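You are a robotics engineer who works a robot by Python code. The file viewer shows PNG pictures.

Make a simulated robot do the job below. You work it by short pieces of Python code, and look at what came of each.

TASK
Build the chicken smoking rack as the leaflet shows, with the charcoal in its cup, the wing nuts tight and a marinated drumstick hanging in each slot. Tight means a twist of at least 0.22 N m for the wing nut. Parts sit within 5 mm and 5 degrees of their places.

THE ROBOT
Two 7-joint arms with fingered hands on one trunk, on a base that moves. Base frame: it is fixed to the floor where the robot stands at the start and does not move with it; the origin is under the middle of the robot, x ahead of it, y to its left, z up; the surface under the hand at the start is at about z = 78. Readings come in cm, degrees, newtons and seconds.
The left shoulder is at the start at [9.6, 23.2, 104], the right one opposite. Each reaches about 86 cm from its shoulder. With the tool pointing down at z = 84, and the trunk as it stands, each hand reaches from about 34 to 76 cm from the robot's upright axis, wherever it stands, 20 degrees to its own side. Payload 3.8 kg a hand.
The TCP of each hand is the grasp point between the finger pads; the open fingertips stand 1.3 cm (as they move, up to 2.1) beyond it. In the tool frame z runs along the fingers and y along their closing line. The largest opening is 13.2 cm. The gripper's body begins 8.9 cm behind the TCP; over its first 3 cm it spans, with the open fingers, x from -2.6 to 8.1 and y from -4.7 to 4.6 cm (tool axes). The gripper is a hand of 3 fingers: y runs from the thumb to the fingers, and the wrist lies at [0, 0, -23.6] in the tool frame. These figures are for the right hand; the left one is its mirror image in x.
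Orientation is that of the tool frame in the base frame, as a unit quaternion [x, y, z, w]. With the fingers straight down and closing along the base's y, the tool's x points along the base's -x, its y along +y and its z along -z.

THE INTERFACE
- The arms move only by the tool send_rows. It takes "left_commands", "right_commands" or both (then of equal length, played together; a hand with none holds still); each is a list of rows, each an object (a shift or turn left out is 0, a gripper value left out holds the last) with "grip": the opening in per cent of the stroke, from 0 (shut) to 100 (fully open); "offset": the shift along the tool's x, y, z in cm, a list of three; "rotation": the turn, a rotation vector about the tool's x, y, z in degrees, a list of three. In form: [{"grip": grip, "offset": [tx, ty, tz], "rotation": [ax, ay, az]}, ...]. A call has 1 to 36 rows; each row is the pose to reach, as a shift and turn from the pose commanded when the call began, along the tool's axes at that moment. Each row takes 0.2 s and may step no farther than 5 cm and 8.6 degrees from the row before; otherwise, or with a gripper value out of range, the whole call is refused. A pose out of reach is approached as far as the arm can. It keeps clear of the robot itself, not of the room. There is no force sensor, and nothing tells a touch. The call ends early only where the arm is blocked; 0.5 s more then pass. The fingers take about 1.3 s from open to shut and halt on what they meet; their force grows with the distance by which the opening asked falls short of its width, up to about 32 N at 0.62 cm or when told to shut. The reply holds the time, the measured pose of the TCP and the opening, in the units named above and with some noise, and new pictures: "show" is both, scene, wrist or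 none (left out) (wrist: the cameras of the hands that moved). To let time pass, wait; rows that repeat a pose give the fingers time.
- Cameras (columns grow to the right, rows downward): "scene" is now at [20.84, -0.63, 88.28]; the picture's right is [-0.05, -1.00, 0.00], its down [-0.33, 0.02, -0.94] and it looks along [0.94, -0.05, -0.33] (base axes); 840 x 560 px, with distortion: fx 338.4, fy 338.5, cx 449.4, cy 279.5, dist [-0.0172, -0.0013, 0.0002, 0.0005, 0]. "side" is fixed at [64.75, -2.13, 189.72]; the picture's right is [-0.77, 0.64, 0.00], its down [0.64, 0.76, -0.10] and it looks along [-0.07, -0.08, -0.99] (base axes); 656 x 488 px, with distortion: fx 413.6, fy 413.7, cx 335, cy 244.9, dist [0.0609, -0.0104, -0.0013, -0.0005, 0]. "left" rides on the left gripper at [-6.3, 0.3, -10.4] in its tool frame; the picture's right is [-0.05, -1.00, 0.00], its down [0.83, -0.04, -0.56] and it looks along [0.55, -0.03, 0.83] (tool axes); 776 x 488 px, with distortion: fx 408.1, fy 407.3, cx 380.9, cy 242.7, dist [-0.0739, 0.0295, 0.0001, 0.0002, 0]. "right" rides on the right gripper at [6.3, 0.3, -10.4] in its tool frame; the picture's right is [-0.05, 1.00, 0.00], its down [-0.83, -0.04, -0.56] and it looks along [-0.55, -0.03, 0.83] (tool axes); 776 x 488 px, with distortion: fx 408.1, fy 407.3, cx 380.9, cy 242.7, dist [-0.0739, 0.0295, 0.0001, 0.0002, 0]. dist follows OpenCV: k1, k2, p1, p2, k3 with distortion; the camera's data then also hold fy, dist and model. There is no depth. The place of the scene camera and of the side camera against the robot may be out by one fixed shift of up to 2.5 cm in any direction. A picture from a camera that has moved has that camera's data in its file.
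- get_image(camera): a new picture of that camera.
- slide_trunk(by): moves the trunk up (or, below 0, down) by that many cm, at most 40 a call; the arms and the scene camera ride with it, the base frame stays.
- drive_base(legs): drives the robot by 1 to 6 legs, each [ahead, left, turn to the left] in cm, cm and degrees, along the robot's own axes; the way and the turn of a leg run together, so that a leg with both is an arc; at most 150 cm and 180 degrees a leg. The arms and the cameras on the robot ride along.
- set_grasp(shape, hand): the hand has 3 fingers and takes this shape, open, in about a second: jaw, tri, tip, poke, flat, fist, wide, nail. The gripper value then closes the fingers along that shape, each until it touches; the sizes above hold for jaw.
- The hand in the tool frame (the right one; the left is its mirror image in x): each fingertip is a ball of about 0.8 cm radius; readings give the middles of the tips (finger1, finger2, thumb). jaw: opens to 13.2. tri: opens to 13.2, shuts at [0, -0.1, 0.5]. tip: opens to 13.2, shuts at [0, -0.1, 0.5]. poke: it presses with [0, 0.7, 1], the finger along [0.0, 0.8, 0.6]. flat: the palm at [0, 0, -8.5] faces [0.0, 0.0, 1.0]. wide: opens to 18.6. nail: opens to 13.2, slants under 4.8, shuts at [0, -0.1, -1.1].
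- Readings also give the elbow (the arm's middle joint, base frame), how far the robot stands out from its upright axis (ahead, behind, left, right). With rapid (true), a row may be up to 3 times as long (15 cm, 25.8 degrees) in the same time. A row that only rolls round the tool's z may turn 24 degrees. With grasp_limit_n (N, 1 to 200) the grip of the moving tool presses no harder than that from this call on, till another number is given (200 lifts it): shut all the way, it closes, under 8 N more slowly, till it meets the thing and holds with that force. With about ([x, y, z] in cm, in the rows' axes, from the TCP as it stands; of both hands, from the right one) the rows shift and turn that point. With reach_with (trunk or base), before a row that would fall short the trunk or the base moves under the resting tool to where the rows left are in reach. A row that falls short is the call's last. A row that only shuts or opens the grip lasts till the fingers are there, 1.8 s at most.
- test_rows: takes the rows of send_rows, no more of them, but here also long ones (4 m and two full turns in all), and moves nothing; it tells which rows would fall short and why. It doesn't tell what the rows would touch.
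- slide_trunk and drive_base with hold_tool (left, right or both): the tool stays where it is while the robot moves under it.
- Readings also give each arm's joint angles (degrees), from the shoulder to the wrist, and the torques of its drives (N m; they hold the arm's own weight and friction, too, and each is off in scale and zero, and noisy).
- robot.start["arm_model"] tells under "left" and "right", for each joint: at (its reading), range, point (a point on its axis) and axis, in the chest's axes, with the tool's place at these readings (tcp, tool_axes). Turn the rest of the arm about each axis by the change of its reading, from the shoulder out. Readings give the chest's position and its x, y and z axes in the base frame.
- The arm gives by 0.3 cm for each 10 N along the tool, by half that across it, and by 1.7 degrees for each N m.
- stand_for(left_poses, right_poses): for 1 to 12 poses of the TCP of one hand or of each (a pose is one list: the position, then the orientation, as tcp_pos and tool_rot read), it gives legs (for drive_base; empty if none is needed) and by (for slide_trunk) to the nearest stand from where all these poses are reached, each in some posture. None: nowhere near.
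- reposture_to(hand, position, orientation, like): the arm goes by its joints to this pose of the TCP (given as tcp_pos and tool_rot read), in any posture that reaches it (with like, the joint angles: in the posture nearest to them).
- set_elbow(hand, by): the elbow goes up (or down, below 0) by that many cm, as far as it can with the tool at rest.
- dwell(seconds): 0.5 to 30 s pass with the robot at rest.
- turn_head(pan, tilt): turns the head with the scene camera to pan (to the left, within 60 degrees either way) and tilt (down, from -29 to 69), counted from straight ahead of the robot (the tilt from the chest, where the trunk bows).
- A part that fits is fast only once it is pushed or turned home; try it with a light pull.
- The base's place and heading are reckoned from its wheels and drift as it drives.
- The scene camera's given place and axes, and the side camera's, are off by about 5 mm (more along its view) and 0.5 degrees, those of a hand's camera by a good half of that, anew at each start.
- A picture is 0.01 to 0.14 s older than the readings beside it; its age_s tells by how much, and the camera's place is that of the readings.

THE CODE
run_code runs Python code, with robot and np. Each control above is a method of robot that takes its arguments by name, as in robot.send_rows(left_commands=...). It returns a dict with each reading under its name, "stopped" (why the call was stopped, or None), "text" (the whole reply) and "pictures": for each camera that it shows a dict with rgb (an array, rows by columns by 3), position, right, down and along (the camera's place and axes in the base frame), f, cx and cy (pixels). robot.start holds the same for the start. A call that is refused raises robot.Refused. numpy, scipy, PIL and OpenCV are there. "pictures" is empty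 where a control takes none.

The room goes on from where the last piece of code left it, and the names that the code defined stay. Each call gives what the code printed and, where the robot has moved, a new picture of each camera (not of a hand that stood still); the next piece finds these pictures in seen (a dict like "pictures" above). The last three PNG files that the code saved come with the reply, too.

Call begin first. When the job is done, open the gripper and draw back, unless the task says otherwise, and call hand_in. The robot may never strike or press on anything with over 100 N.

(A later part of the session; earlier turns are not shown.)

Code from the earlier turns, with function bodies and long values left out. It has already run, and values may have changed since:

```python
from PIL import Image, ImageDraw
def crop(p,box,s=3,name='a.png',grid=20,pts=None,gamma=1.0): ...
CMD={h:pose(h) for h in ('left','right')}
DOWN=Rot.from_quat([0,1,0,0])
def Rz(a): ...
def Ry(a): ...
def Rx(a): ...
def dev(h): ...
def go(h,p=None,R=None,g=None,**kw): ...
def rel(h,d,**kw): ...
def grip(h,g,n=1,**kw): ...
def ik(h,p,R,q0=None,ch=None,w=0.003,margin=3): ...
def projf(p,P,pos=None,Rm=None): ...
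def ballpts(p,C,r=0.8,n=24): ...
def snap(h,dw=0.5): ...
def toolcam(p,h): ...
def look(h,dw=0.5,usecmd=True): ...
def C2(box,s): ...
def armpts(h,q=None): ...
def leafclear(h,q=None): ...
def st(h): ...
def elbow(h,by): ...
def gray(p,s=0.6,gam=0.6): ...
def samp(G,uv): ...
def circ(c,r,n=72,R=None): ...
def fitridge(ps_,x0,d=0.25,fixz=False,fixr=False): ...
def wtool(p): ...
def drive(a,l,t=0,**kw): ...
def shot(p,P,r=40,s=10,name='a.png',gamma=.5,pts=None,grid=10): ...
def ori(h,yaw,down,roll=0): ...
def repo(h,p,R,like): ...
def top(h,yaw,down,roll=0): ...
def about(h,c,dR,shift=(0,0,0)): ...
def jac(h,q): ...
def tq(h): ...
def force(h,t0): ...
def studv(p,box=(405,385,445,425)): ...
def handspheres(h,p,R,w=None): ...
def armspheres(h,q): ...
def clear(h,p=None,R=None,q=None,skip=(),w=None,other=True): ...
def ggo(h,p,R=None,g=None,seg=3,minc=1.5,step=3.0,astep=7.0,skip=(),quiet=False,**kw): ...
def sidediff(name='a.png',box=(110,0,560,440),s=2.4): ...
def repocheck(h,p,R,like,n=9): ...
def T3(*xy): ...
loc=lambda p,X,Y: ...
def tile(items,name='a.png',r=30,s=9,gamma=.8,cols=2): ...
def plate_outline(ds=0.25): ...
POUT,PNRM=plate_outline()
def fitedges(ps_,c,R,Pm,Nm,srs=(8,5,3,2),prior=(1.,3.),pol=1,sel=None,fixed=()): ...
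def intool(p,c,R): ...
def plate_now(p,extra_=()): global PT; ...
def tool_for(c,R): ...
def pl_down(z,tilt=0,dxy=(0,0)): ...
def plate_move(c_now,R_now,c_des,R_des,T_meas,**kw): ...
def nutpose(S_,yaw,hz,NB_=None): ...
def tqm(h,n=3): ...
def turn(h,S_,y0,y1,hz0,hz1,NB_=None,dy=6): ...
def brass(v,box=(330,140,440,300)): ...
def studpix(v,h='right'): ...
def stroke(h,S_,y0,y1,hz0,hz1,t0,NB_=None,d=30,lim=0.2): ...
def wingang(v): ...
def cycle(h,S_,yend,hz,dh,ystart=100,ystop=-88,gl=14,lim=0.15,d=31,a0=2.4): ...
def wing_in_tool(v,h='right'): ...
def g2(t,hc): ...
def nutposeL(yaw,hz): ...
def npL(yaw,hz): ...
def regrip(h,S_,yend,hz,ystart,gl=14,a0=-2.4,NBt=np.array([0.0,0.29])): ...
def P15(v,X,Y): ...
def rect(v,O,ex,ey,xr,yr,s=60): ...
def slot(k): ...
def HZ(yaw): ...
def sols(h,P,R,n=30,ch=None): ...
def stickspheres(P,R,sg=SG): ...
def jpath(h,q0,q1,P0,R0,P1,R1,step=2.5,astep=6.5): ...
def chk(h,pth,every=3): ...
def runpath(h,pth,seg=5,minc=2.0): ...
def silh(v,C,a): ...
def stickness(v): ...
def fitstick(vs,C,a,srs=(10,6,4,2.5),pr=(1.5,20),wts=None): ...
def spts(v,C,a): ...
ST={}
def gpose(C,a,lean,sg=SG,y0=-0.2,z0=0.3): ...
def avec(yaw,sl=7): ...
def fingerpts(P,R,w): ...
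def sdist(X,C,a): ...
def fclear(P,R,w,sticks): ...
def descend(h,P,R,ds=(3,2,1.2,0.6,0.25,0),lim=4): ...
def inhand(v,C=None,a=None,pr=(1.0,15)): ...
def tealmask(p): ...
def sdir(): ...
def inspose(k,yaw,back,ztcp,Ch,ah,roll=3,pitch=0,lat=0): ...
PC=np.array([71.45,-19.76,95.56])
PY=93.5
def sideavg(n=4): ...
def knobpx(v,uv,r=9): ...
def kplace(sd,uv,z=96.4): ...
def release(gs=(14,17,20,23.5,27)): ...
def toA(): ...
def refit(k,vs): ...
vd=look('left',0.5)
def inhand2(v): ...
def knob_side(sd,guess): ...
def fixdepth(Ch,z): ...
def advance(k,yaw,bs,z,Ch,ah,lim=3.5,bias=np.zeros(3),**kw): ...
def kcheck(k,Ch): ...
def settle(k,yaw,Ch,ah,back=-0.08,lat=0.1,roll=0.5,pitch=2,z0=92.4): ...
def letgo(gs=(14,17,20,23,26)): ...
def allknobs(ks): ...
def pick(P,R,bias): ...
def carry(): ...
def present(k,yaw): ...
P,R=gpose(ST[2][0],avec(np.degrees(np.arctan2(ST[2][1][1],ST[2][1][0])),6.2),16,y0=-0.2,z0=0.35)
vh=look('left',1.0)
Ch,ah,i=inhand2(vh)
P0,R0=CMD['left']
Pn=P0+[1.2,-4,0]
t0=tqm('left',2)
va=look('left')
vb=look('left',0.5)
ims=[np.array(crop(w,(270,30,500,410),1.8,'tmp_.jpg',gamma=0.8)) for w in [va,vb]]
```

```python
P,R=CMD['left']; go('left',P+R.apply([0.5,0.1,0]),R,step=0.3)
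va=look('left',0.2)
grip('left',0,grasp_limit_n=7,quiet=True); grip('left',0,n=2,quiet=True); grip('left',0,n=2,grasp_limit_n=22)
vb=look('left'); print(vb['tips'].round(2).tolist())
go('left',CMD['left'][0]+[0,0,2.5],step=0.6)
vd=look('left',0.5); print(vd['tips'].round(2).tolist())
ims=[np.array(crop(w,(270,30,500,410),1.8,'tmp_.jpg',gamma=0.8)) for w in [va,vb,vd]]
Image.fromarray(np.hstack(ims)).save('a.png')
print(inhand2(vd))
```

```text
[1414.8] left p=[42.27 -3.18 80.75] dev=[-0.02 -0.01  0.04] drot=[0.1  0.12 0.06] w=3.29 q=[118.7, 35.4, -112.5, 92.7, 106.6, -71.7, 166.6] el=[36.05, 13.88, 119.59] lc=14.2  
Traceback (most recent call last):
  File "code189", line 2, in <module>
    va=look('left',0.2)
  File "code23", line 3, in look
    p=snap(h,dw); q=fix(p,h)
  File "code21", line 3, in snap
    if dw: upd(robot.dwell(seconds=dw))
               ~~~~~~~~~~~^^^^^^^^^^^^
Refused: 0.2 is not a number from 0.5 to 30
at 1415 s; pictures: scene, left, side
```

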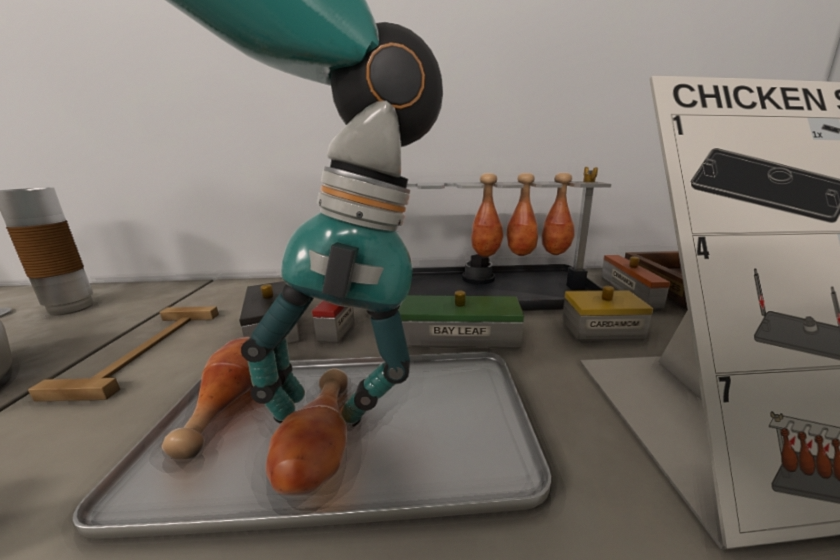

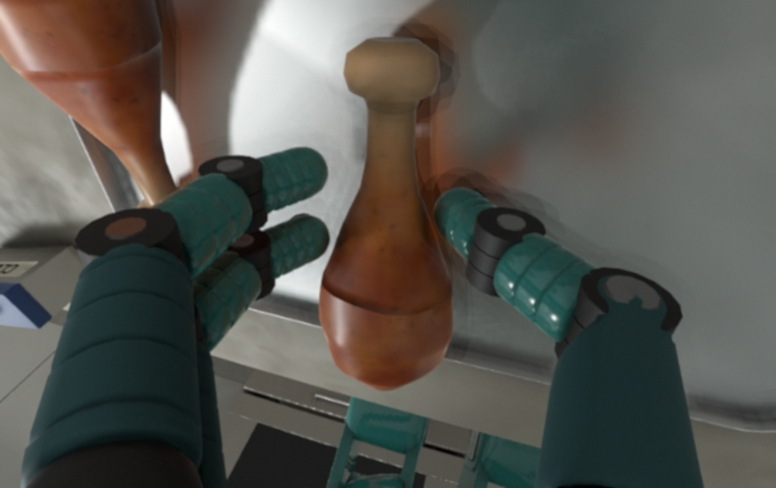

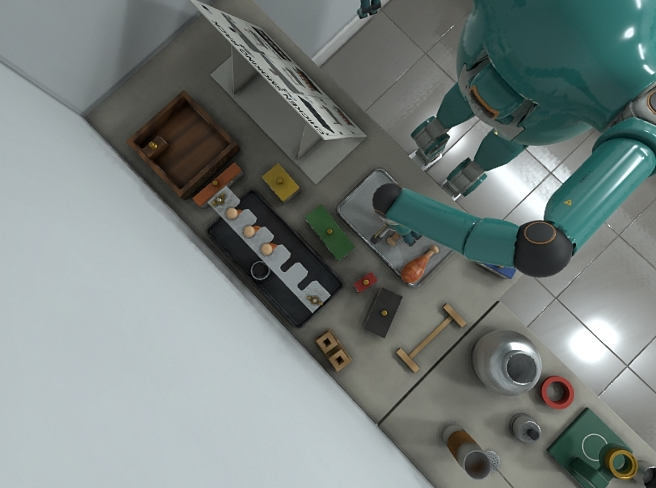

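```python
va=seen['left']
grip('left',0,grasp_limit_n=7,quiet=True); grip('left',0,n=2,quiet=True); grip('left',0,n=2,grasp_limit_n=22)
vb=look('left'); print(vb['tips'].round(2).tolist())
go('left',CMD['left'][0]+[0,0,2.5],step=0.6)
vd=look('left',0.5); print(vd['tips'].round(2).tolist())
ims=[np.array(crop(w,(270,30,500,410),1.8,'tmp_.jpg',gamma=0.8)) for w in [va,vb,vd]]
Image.fromarray(np.hstack(ims)).save('a.png')
print(inhand2(vd))
```

```text
[1417.2] left p=[42.28 -3.17 80.73] dev=[-0.01  0.    0.02] drot=[0.1  0.01 0.04] w=2.06 q=[118.7, 35.4, -112.5, 92.6, 106.6, -71.7, 166.7] el=[36.05, 13.88, 119.59] lc=14.2  
[[-1.22, 1.35, 0.37], [1.23, 1.91, 0.4], [0.01, -1.81, 0.32]]
[1419.0] left p=[42.42 -3.23 83.19] dev=[ 0.13 -0.06 -0.02] drot=[ 0.11 -0.12  0.14] w=1.89 q=[120.9, 37.2, -111.2, 94.2, 108.0, -73.8, 166.4] el=[35.79, 14.04, 121.18] lc=14.2  
[[-1.19, 1.2, 0.44], [1.27, 1.88, 0.45], [0.05, -1.73, 0.36]]
knob box 341 42 89 [-3.91  0.06  0.9 ]
(array([-4.08,  0.05,  1.1 ]), array([ 1.  , -0.03, -0.04]), ([56], 0.72))
at 1420 s; pictures: scene, left, side, a.png
```

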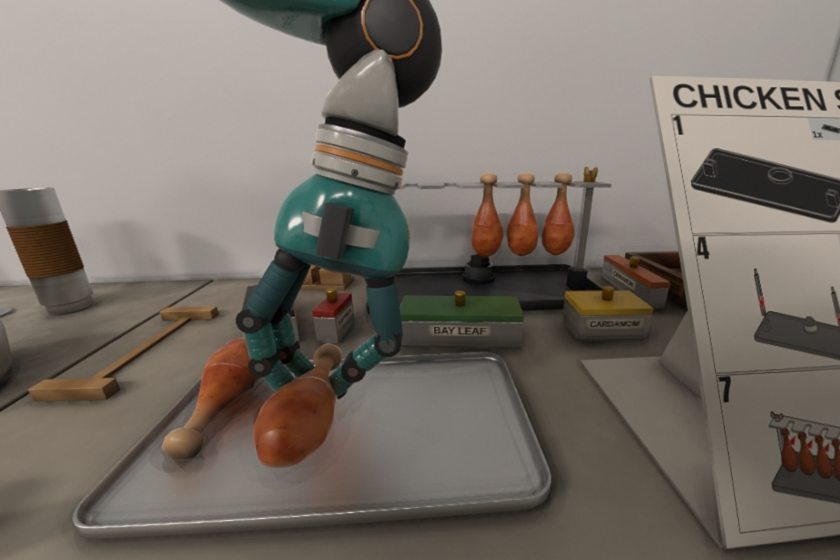

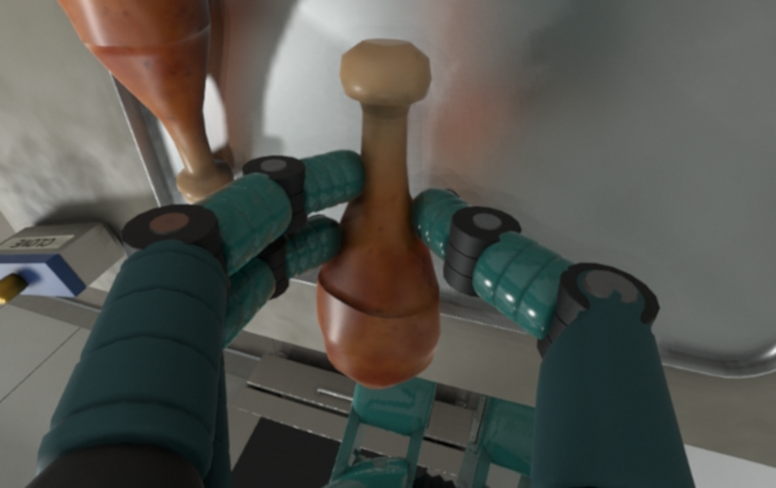

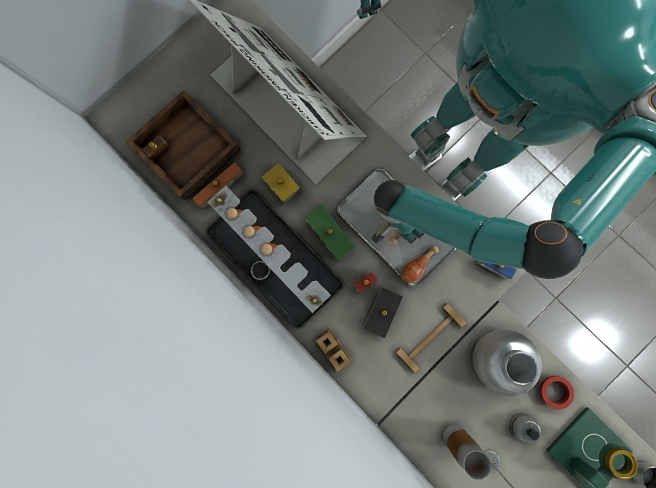

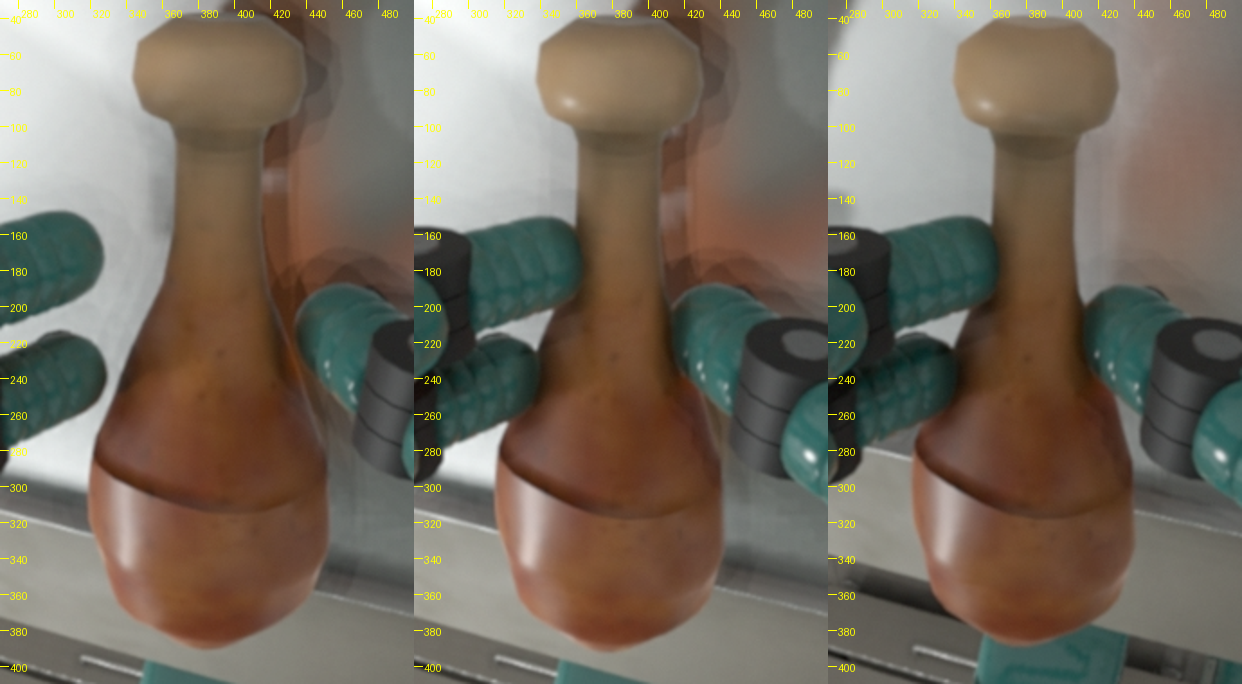

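```python
ggo('left',(43,-4.5,91),Rx(12)*Rz(360)*Ry(3)*DOWN,skip=('clutter',),step=2)
ggo('left',(43,-7,97),Rz(270)*DOWN,skip=('clutter',),step=2,astep=5)
carry()
vh=look('left',0.5); print(vh['tips'].round(2).tolist()); print(inhand2(vh))
Ch=np.array([-4.25,0.0,0.3]); ah=np.array([1,0,0.04])
hang={k:(slot(k)+[0,0,0.75],np.array([0,0,-1.])) for k in range(-2,3)}
def postd(X,k): 
    c=slot(0)+np.cross([0,0,1],sdir())*k*(2*5.635+4.2); return np.linalg.norm((X-c)[:,:2],axis=1)-0.65
for k,nb in ((2,[1]),(1,[0,2])):
  for yaw in (-5,0,3.5,8,15,20):
    P,R=inspose(k,yaw,0,92.1,Ch,ah,roll=0.5)
    out={}
    for nm,(X,r) in fingerpts(P,R,3.3).items():
        for n in nb: out[n]=min(out.get(n,9),round(float((sdist(X,*hang[n])-r).min()),2))
        out['post']=min(out.get('post',9),round(float((postd(X,1)-r).min()),2))
    print(k,yaw,out)
```

```text
[1421.1] left p=[43.  -4.6 90.9] dev=[ 0.  -0.1 -0.1] drot=[-0.06  0.12 -0.07] w=1.9 q=[128.7, 42.6, -107.0, 98.5, 111.1, -76.4, 164.0] el=[34.22, 15.63, 126.06] lc=16.3  
     min clearance (14.0, 'plate')
[1427.8] left p=[42.99 -7.05 97.07] dev=[-0.01 -0.05  0.07] drot=[-0.16  0.16 -0.16] w=1.77 q=[125.4, 51.6, -91.6, 103.6, 109.2, -78.4, 75.5] el=[33.14, 20.62, 125.66] lc=22.0  
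     min clearance (12.0, 'leaflet')
[ 124.   49. -109.  115.   49.  -82.  -73.] clutter 7.0
[ 121.   37. -127.  119.  -10.  -92. -130.] clutter 8.0
[[-1.2, 1.13, 0.5], [1.24, 1.75, 0.44], [0.04, -1.74, 0.43]]
knob box 345 44 86 [-3.81 -0.02  1.29]
(array([-4.13, -0.02,  1.03]), array([ 1.  , -0.02, -0.04]), ([55], 0.81))
2 -5 {1: 0.94, 'post': -0.42}
2 0 {1: 0.74, 'post': -0.17}
2 3.5 {1: 0.59, 'post': -0.04}
2 8 {1: 0.37, 'post': 0.1}
2 15 {1: -0.13, 'post': 0.34}
2 20 {1: -0.48, 'post': 0.44}
1 -5 {0: 0.94, 2: -0.35, 'post': 4.19}
1 0 {0: 0.74, 2: -0.0, 'post': 4.48}
1 3.5 {0: 0.59, 2: 0.17, 'post': 4.71}
1 8 {0: 0.37, 2: 0.36, 'post': 5.02}
1 15 {0: -0.13, 2: 0.62, 'post': 5.54}
1 20 {0: -0.48, 2: 0.79, 'post': 5.86}
at 1440 s; pictures: scene, left, side
```

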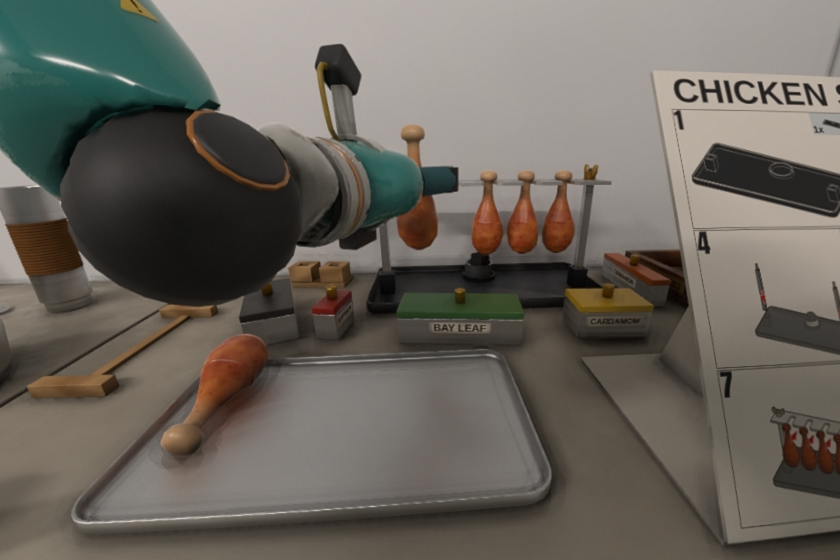

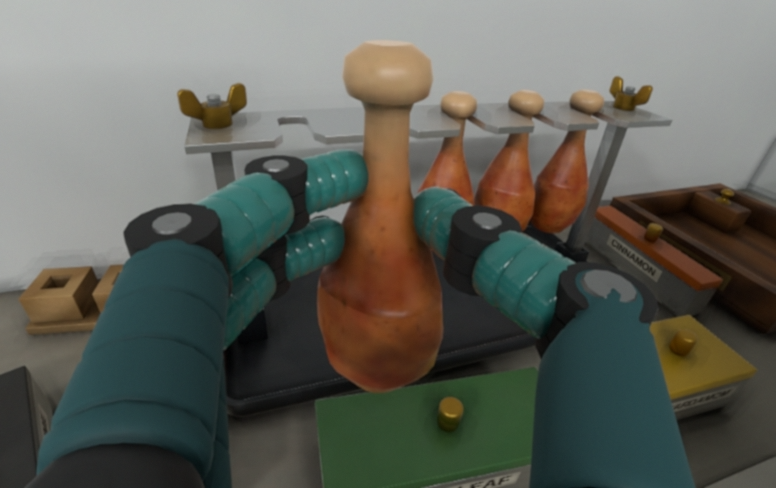

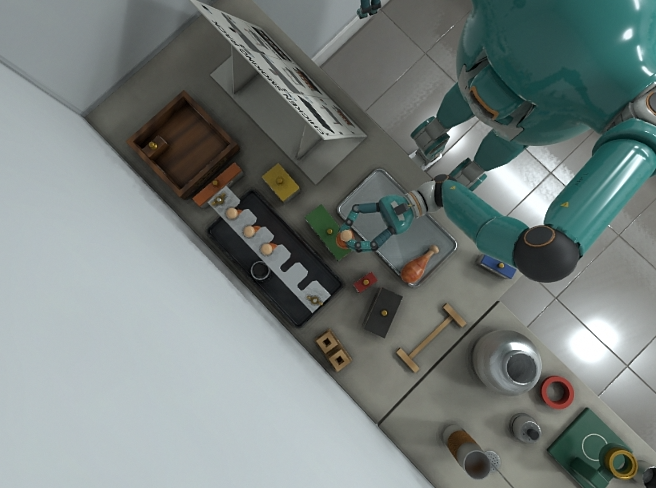

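```python
st('left')
print([ (j['range']) for j in robot.start['arm_model']['left']['joints']] if 'joints' in robot.start['arm_model']['left'] else robot.start['arm_model']['left'])
```

```text
[1440.2] left p=[ 55.92 -10.03  96.89] dev=[-0.08 -0.03 -0.11] drot=[ 0.06 -0.17  0.13] w=1.86 q=[120.6, 37.1, -127.4, 118.7, -10.4, -91.9, -130.1] el=[35.87, 14.48, 120.08] lc=24.4  
{'at': [149.34, 66.59, -73.79, 87.41, -59.39, 115.16, -28.13], 'range': [[-66.0, 170.0], [-23.0, 147.0], [-147.0, 147.0], [2.0, 144.0], [-164.0, 164.0], [-115.0, 115.0], [-172.0, 172.0]], 'point': [[2.0, 17.39, 0.0], [3.04, 23.17, 3.62], [6.25, 28.59, 10.97], [14.13, 38.79, 29.73], [16.49, 32.95, 37.46], [19.45, 16.79, 49.28], [22.29, 16.79, 44.57]], 'axis': [[0.0, -0.9553, -0.2955], [-0.8602, -0.1507, 0.4872], [-0.3318, -0.56, -0.7592], [0.9341, -0.0827, -0.3473], [-0.1466, 0.7982, -0.5842], [0.7558, 0.4715, 0.4545], [-0.5153, 0.0, 0.857]], 'slides': [False, False, False, False, False, False, False], 'tcp': [31.63, 16.8, 29.03], 'tool_axes': [[-0.857, 0.0, -0.5153], [0.0, 1.0, 0.0], [0.5153, 0.0, -0.857]]}
at 1440 s; pictures: none, as the robot has not moved
```

```python
Ch,ah,_=inhand2(vh); Ch,ah=fixdepth(Ch,Ch[2]-0.7); print(Ch,ah)
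for yaw in (18,20):
  q=None
  for b,z in ((9,95),(6,92.6),(3,92.5),(0,92.1)):
    P,R=inspose(2,yaw,b,z,Ch,ah); q,e=ik('left',P,R,q); print(yaw,b,P.round(1),q.round(0),round(e,2),clear('left',P,R,q))
```

```text
knob box 345 44 86 [-3.81 -0.02  1.29]
[-4.26 -0.    0.33] [ 1.   -0.01  0.04]
18 9 [61.5 -9.3 95. ] [ 112.   21. -112.   90.   15. -105. -138.] 0.0 {'leaflet': 8.2, 'wall': 18.6, 'jug': 26.4, 'tumbler': 40.0, 'clutter': 6.1, 'postR': 23.1, 'postL': 8.5, 'plate': 4.2, 'other': 29.0}
18 6 [64.5 -9.1 92.6] [ 109.   19. -113.   81.   13.  -99. -137.] 0.0 {'leaflet': 8.2, 'wall': 15.6, 'jug': 25.8, 'tumbler': 40.2, 'clutter': 3.8, 'postR': 21.7, 'postL': 5.7, 'plate': 2.4, 'other': 31.4}
18 3 [67.5 -9.  92.5] [ 108.   18. -113.   74.   13.  -93. -139.] 0.0 {'leaflet': 8.9, 'wall': 12.6, 'jug': 25.9, 'tumbler': 40.4, 'clutter': 3.7, 'postR': 20.7, 'postL': 3.4, 'plate': 0.9, 'other': 33.3}
18 0 [70.5 -8.8 92.1] [ 107.   16. -114.   65.   12.  -86. -140.] 0.0 {'leaflet': 10.1, 'wall': 9.6, 'jug': 26.0, 'tumbler': 41.0, 'clutter': 3.4, 'postR': 20.1, 'postL': 2.1, 'plate': 1.2, 'other': 35.4}
20 9 [61.5 -9.3 95. ] [ 111.   20. -111.   88.   16. -106. -138.] 0.0 {'leaflet': 7.4, 'wall': 18.5, 'jug': 26.6, 'tumbler': 40.4, 'clutter': 6.1, 'postR': 22.9, 'postL': 8.5, 'plate': 4.1, 'other': 28.5}
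20 6 [64.5 -9.1 92.6] [ 108.   18. -112.   79.   14. -100. -138.] 0.0 {'leaflet': 7.4, 'wall': 15.5, 'jug': 26.1, 'tumbler': 40.6, 'clutter': 3.7, 'postR': 21.6, 'postL': 5.8, 'plate': 2.4, 'other': 31.0}
20 3 [67.5 -9.  92.5] [ 108.   17. -113.   71.   14.  -94. -139.] 0.0 {'leaflet': 8.2, 'wall': 12.5, 'jug': 26.2, 'tumbler': 40.9, 'clutter': 3.6, 'postR': 20.6, 'postL': 3.4, 'plate': 0.9, 'other': 32.9}
20 0 [70.5 -8.8 92.1] [ 106.   15. -113.   62.   13.  -87. -141.] 0.0 {'leaflet': 9.6, 'wall': 9.5, 'jug': 26.5, 'tumbler': 41.6, 'clutter': 3.3, 'postR': 20.0, 'postL': 2.2, 'plate': 1.1, 'other': 35.1}
at 1440 s; pictures: none, as the robot has not moved
```

```python
YW=19
ggo('left',inspose(2,YW,9,95,Ch,ah)[0],Rz(6)*HZ(0),skip=('clutter',),astep=4)
ggo('left',*inspose(2,YW,6.0,92.6,Ch,ah),skip=('clutter','plate'),step=1.5,astep=4)
vj=look('left',0.7); sd=sideavg(2)
T,R=vj['tool']; W,kp,r=knob_side(sd,T+R.apply(Ch)); Cs=R.inv().apply(W-T); print(kp,r,'side',Cs.round(2),'mono',Ch.round(2))
Ch,ah=fixdepth(Ch,Cs[2]); print(Ch,ah)
crop(vj,(100,0,700,420),1.8,'a.png',gamma=0.9,pts=np.vstack([projf(vj,PC+Rz(PY).apply(POUT))[::2]]))
```

```text
[1442.2] left p=[61.62 -9.48 94.95] dev=[ 0.15 -0.16 -0.05] drot=[0.08 0.   0.08] w=1.86 q=[114.7, 26.7, -118.4, 98.7, 7.5, -97.5, -135.6] el=[36.97, 9.77, 115.51] lc=16.6  
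     min clearance (4.6, 'plate')
[1444.0] left p=[64.59 -9.12 92.53] dev=[ 0.12  0.02 -0.07] drot=[-0.07  0.16 -0.03] w=1.86 q=[109.1, 18.2, -113.6, 79.4, 14.4, -98.8, -137.1] el=[36.35, 5.75, 110.82] lc=13.2  
     min clearance (5.8, 'postL')
[11.24 -5.97] 5.30591566505723 side [-4.26  0.    0.38] mono [-4.26 -0.    0.33]
[-4.25 -0.01  0.38] [ 1.   -0.01  0.03]
at 1446 s; pictures: scene, left, side, a.png
```

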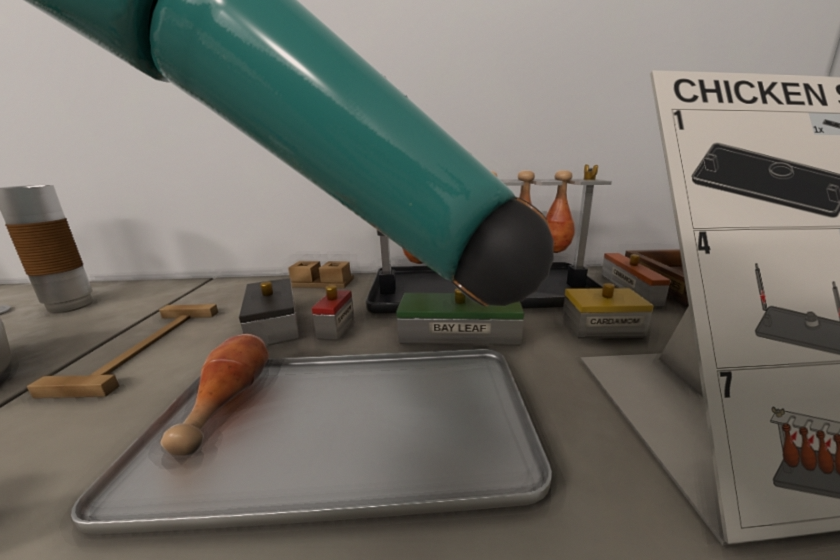

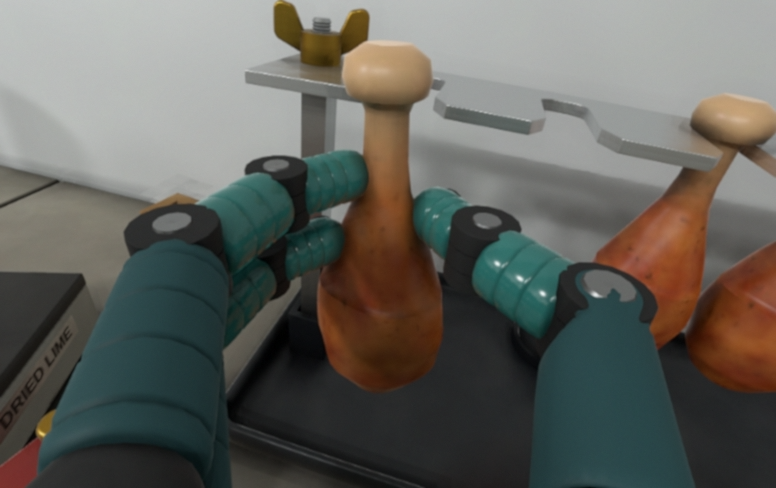

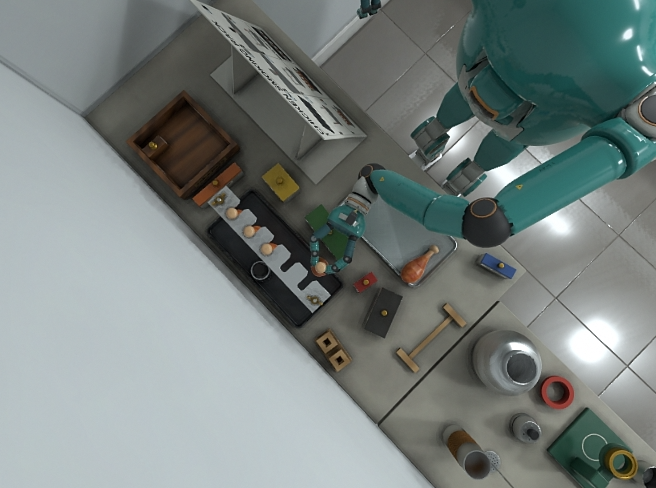

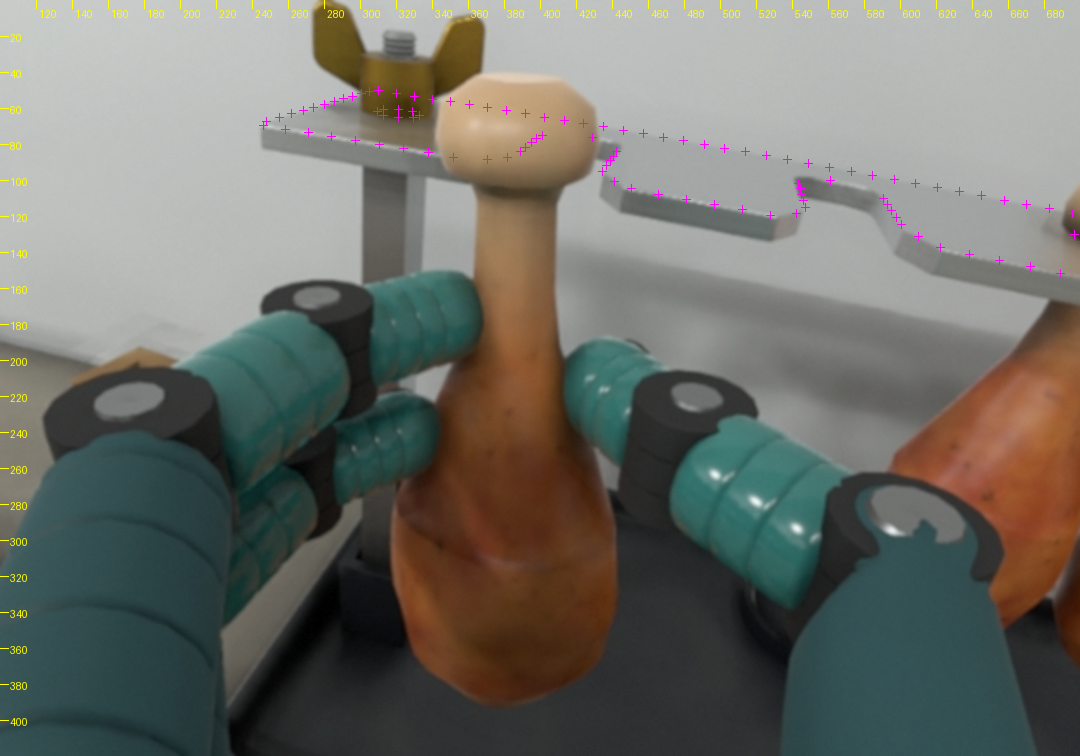

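```python
ok=advance(2,YW,[4.5,3.7,3.0],92.5,Ch,ah,roll=2); sd,kp=kcheck(2,Ch)
v=look('left'); crop(v,(100,0,700,420),1.8,'a.png',gamma=0.9,pts=np.vstack([projf(v,PC+Rz(PY).apply(POUT))[::2]]))
```

```text
4.5 [ 0.13 -0.22 -0.09] dF [0. 0. 0.] F [0. 0. 0.]
3.7 [ 0.22 -0.12  0.06] dF [ 0.4  0.1 -0.3] F [ 0.4  0.1 -0.3]
3.0 [ 0.06 -0.02 -0.01] dF [-0.1 -0.3  0.2] F [ 0.3 -0.3 -0.1]
knob lat err -0.13 along -3.01 r 5.4
at 1451 s; pictures: scene, left, side, a.png
```

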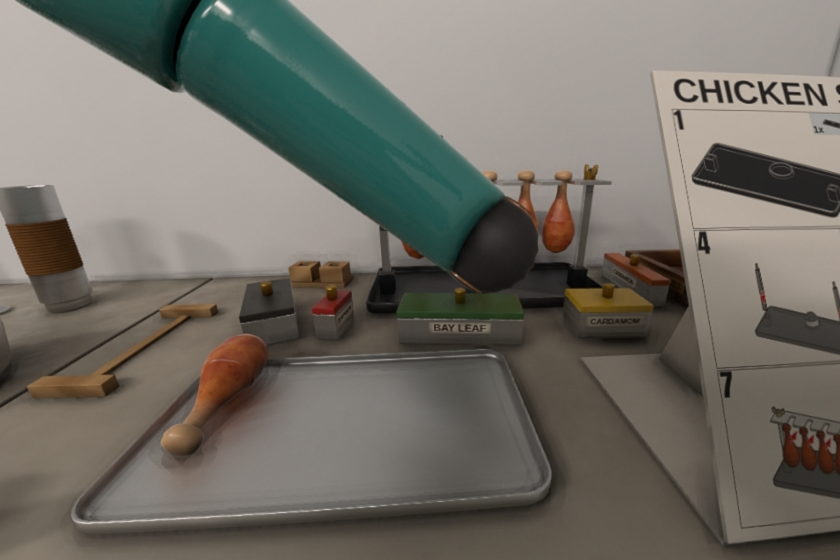

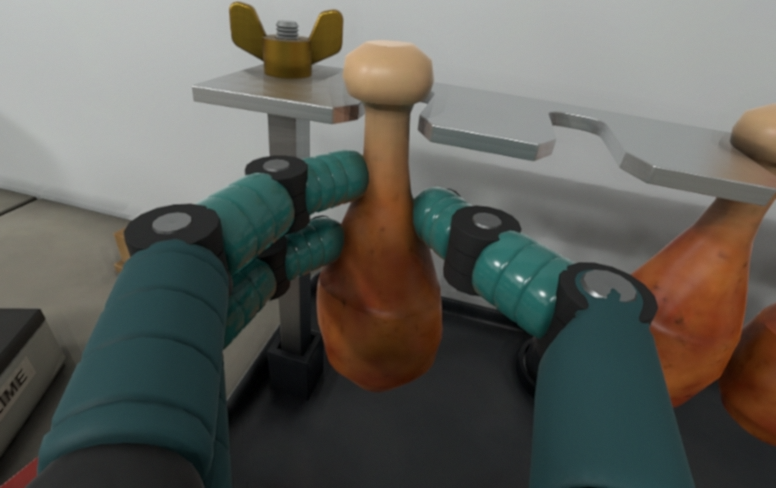

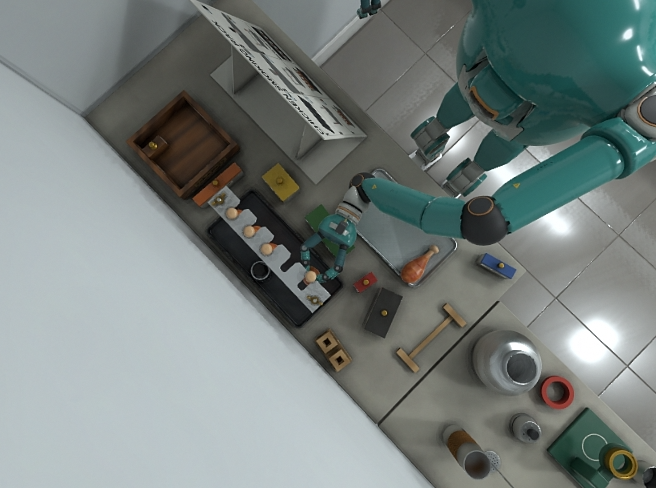

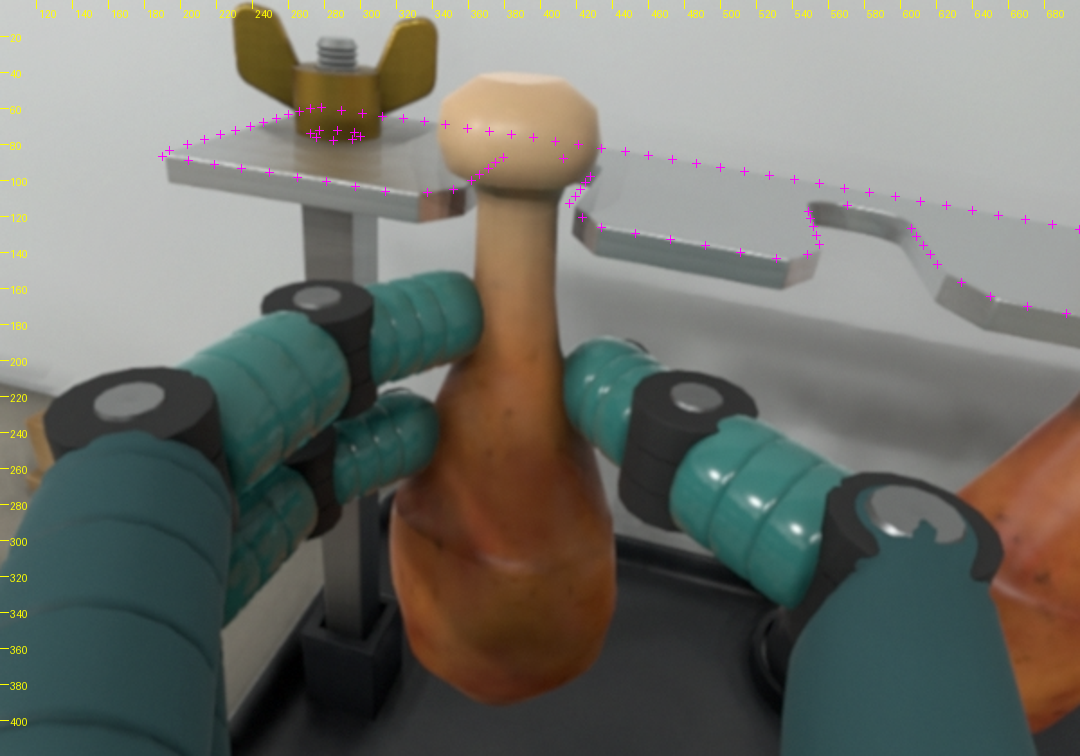

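```python
ok=advance(2,YW,[3.0,2.4,1.8,1.2,0.7,0.3],92.5,Ch,ah,roll=2,lat=0.04); sd,kp=kcheck(2,Ch)
v=look('left'); crop(v,(100,0,700,420),1.8,'a.png',gamma=0.9,pts=np.vstack([projf(v,PC+Rz(PY).apply(POUT))[::2]]))
```

```text
3.0 [ 0.08 -0.04  0.01] dF [0. 0. 0.] F [0. 0. 0.]
2.4 [ 0.07 -0.08  0.04] dF [ 0.9  0.7 -0.2] F [ 0.9  0.7 -0.2]
1.8 [-0.01 -0.07 -0.09] dF [-0.  -0.1  0.7] F [0.9 0.6 0.5]
1.2 [-0.04 -0.07 -0.1 ] dF [-0.1  0.2 -0. ] F [0.8 0.7 0.5]
0.7 [ 0.08 -0.06  0.03] dF [ 0.3 -0.1  0.1] F [1.1 0.6 0.6]
0.3 [ 0.24 -0.26 -0.04] dF [ 0.3 -0.  -0.2] F [1.5 0.6 0.4]
knob lat err -0.11 along -0.41 r 5.5
at 1459 s; pictures: scene, left, side, a.png
```

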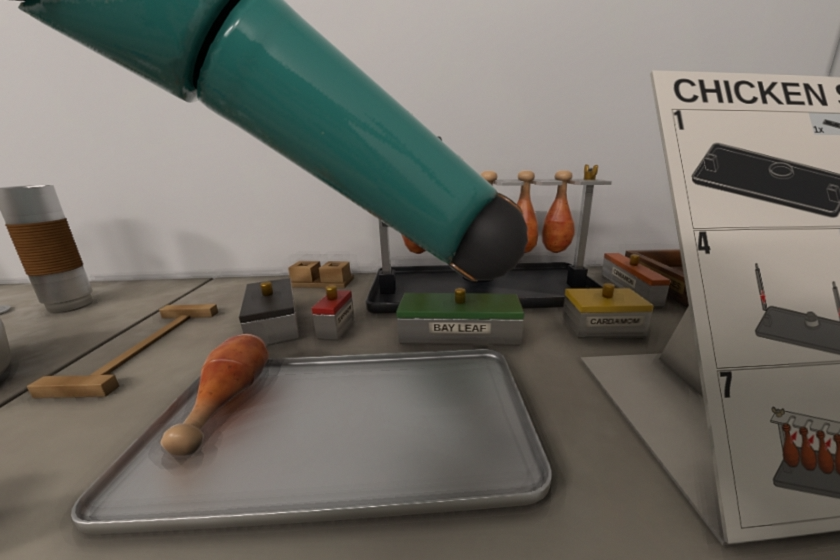

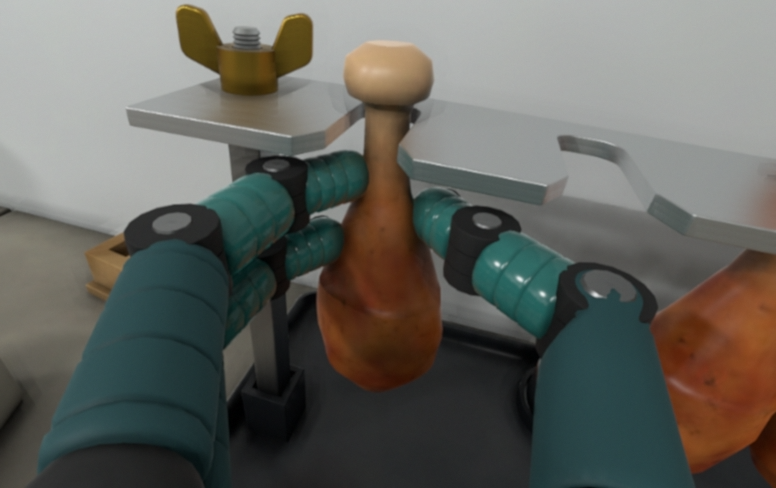

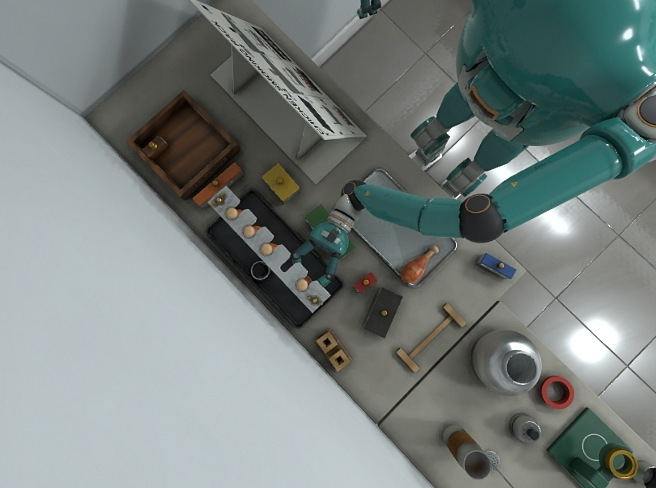

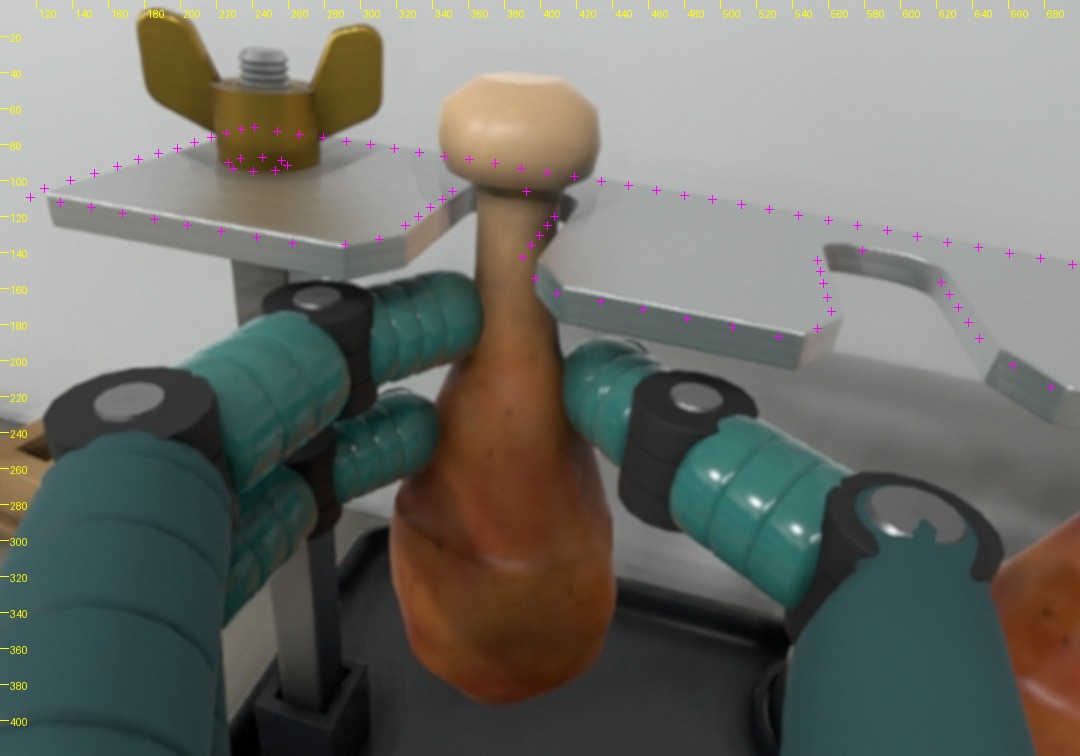

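```python
z=settle(2,YW,Ch,ah,pitch=1.2,z0=92.35,back=-0.1,lat=0.06,roll=0); sd,kp=kcheck(2,Ch)
v=look('left'); crop(v,(100,0,700,420),1.8,'a.png',gamma=0.9)
```

```text
[1459.4] left p=[70.54 -8.5  92.53] dev=[0.14 0.08 0.18] drot=[-0.26 -0.18 -0.11] w=1.85 q=[107.9, 16.2, -113.9, 64.7, 14.8, -86.1, -142.6] el=[36.1, 4.88, 110.22] lc=12.9  
92.25 [-0.04 -0.12  0.04] [0.4 0.1 0.3]
92.15 [ 0.08 -0.13 -0.03] [0.5 0.3 0.2]
92.05 [ 0.09 -0.13  0.04] [-0.3 -0.2  0. ]
91.95 [-0.05 -0.09  0.1 ] [-0.2  0.1 -1.6]
knob lat err -0.09 along -0.07 r 5.3
at 1466 s; pictures: scene, left, side, a.png
```

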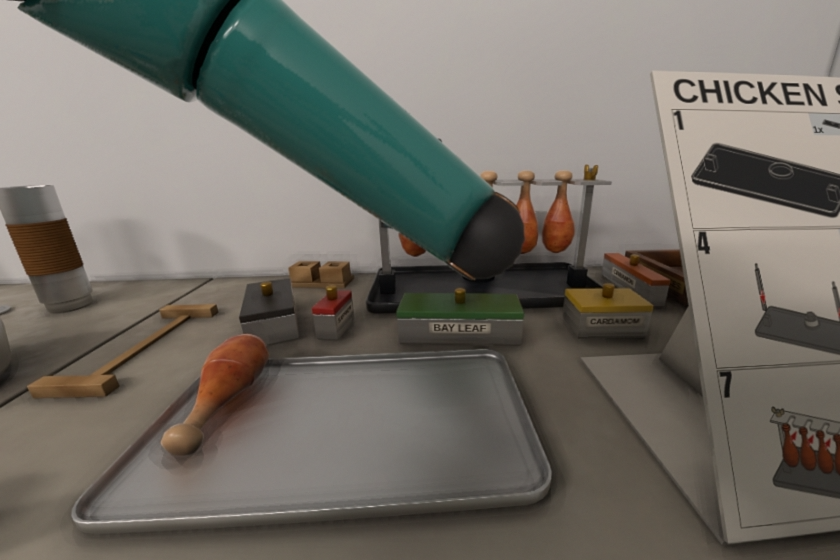

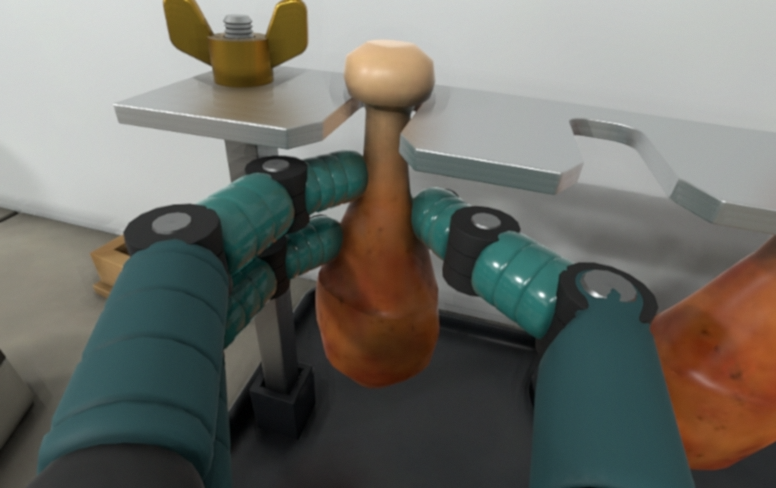

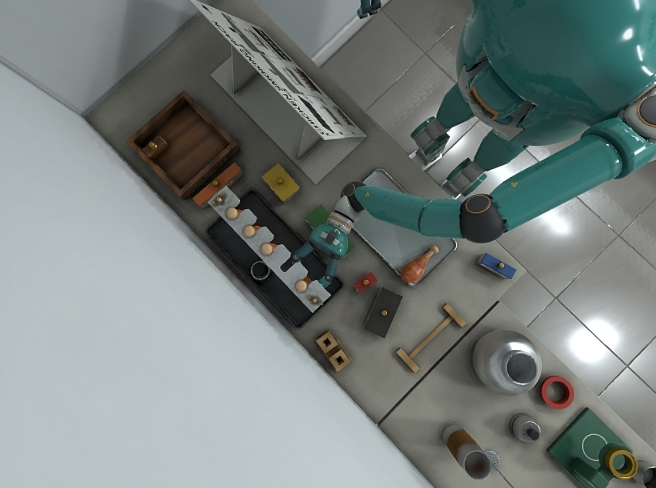

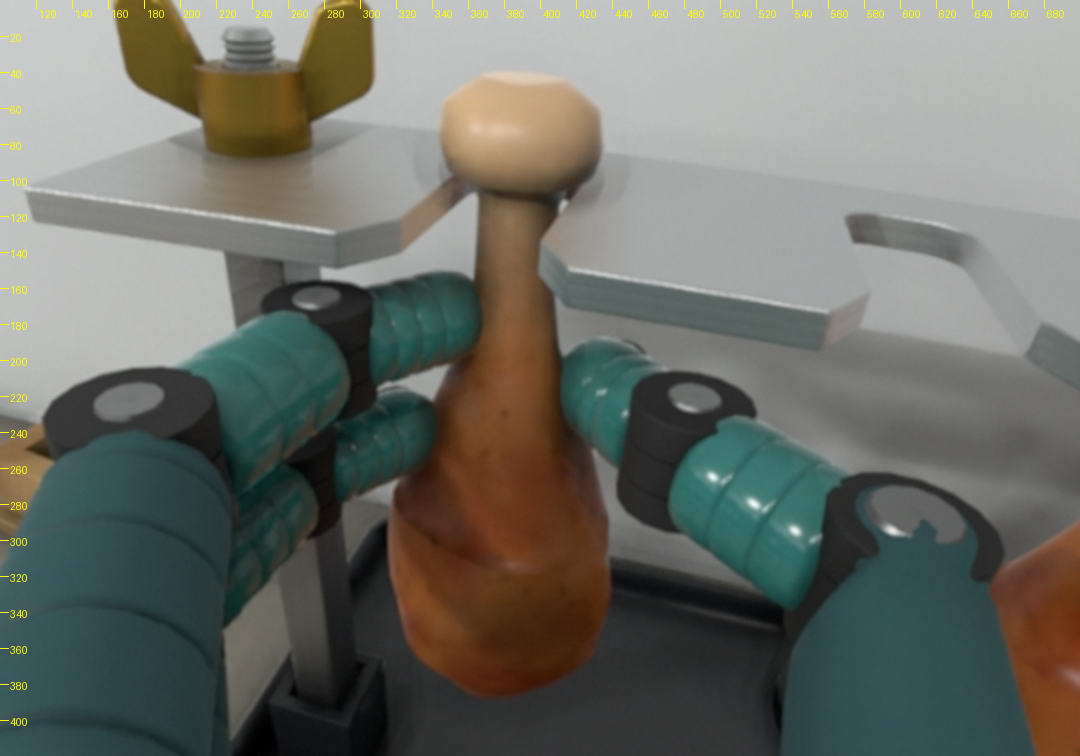

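```python
letgo((14,17,20,23,25)); sd=allknobs([-2,-1,0,2])
v=look('left',0.5); crop(v,(100,0,776,420),1.6,'a.png',gamma=0.9)
```

```text
[1469.1] left p=[70.48 -8.6  92.18] dev=[ 0.08 -0.02  0.11] drot=[-0.29 -0.02 -0.11] w=3.32 q=[107.6, 16.0, -113.9, 64.3, 14.7, -86.0, -142.5] el=[35.88, 4.76, 109.76] lc=13.1  
[1472.0] left p=[ 63.85 -11.02  92.71] dev=[ 0.06 -0.16 -0.01] drot=[-0.26 -0.18 -0.11] w=3.33 q=[109.6, 16.3, -112.4, 78.9, 15.9, -99.4, -140.8] el=[36.47, 4.46, 111.22] lc=12.0  
slot -2 lat -0.18 along -0.09 r 5.3
slot -1 lat -0.12 along -0.03 r 5.4
slot 0 lat -0.14 along -0.13 r 5.5
slot 2 lat -0.06 along 0.01 r 5.5
at 1474 s; pictures: scene, left, side, a.png
```

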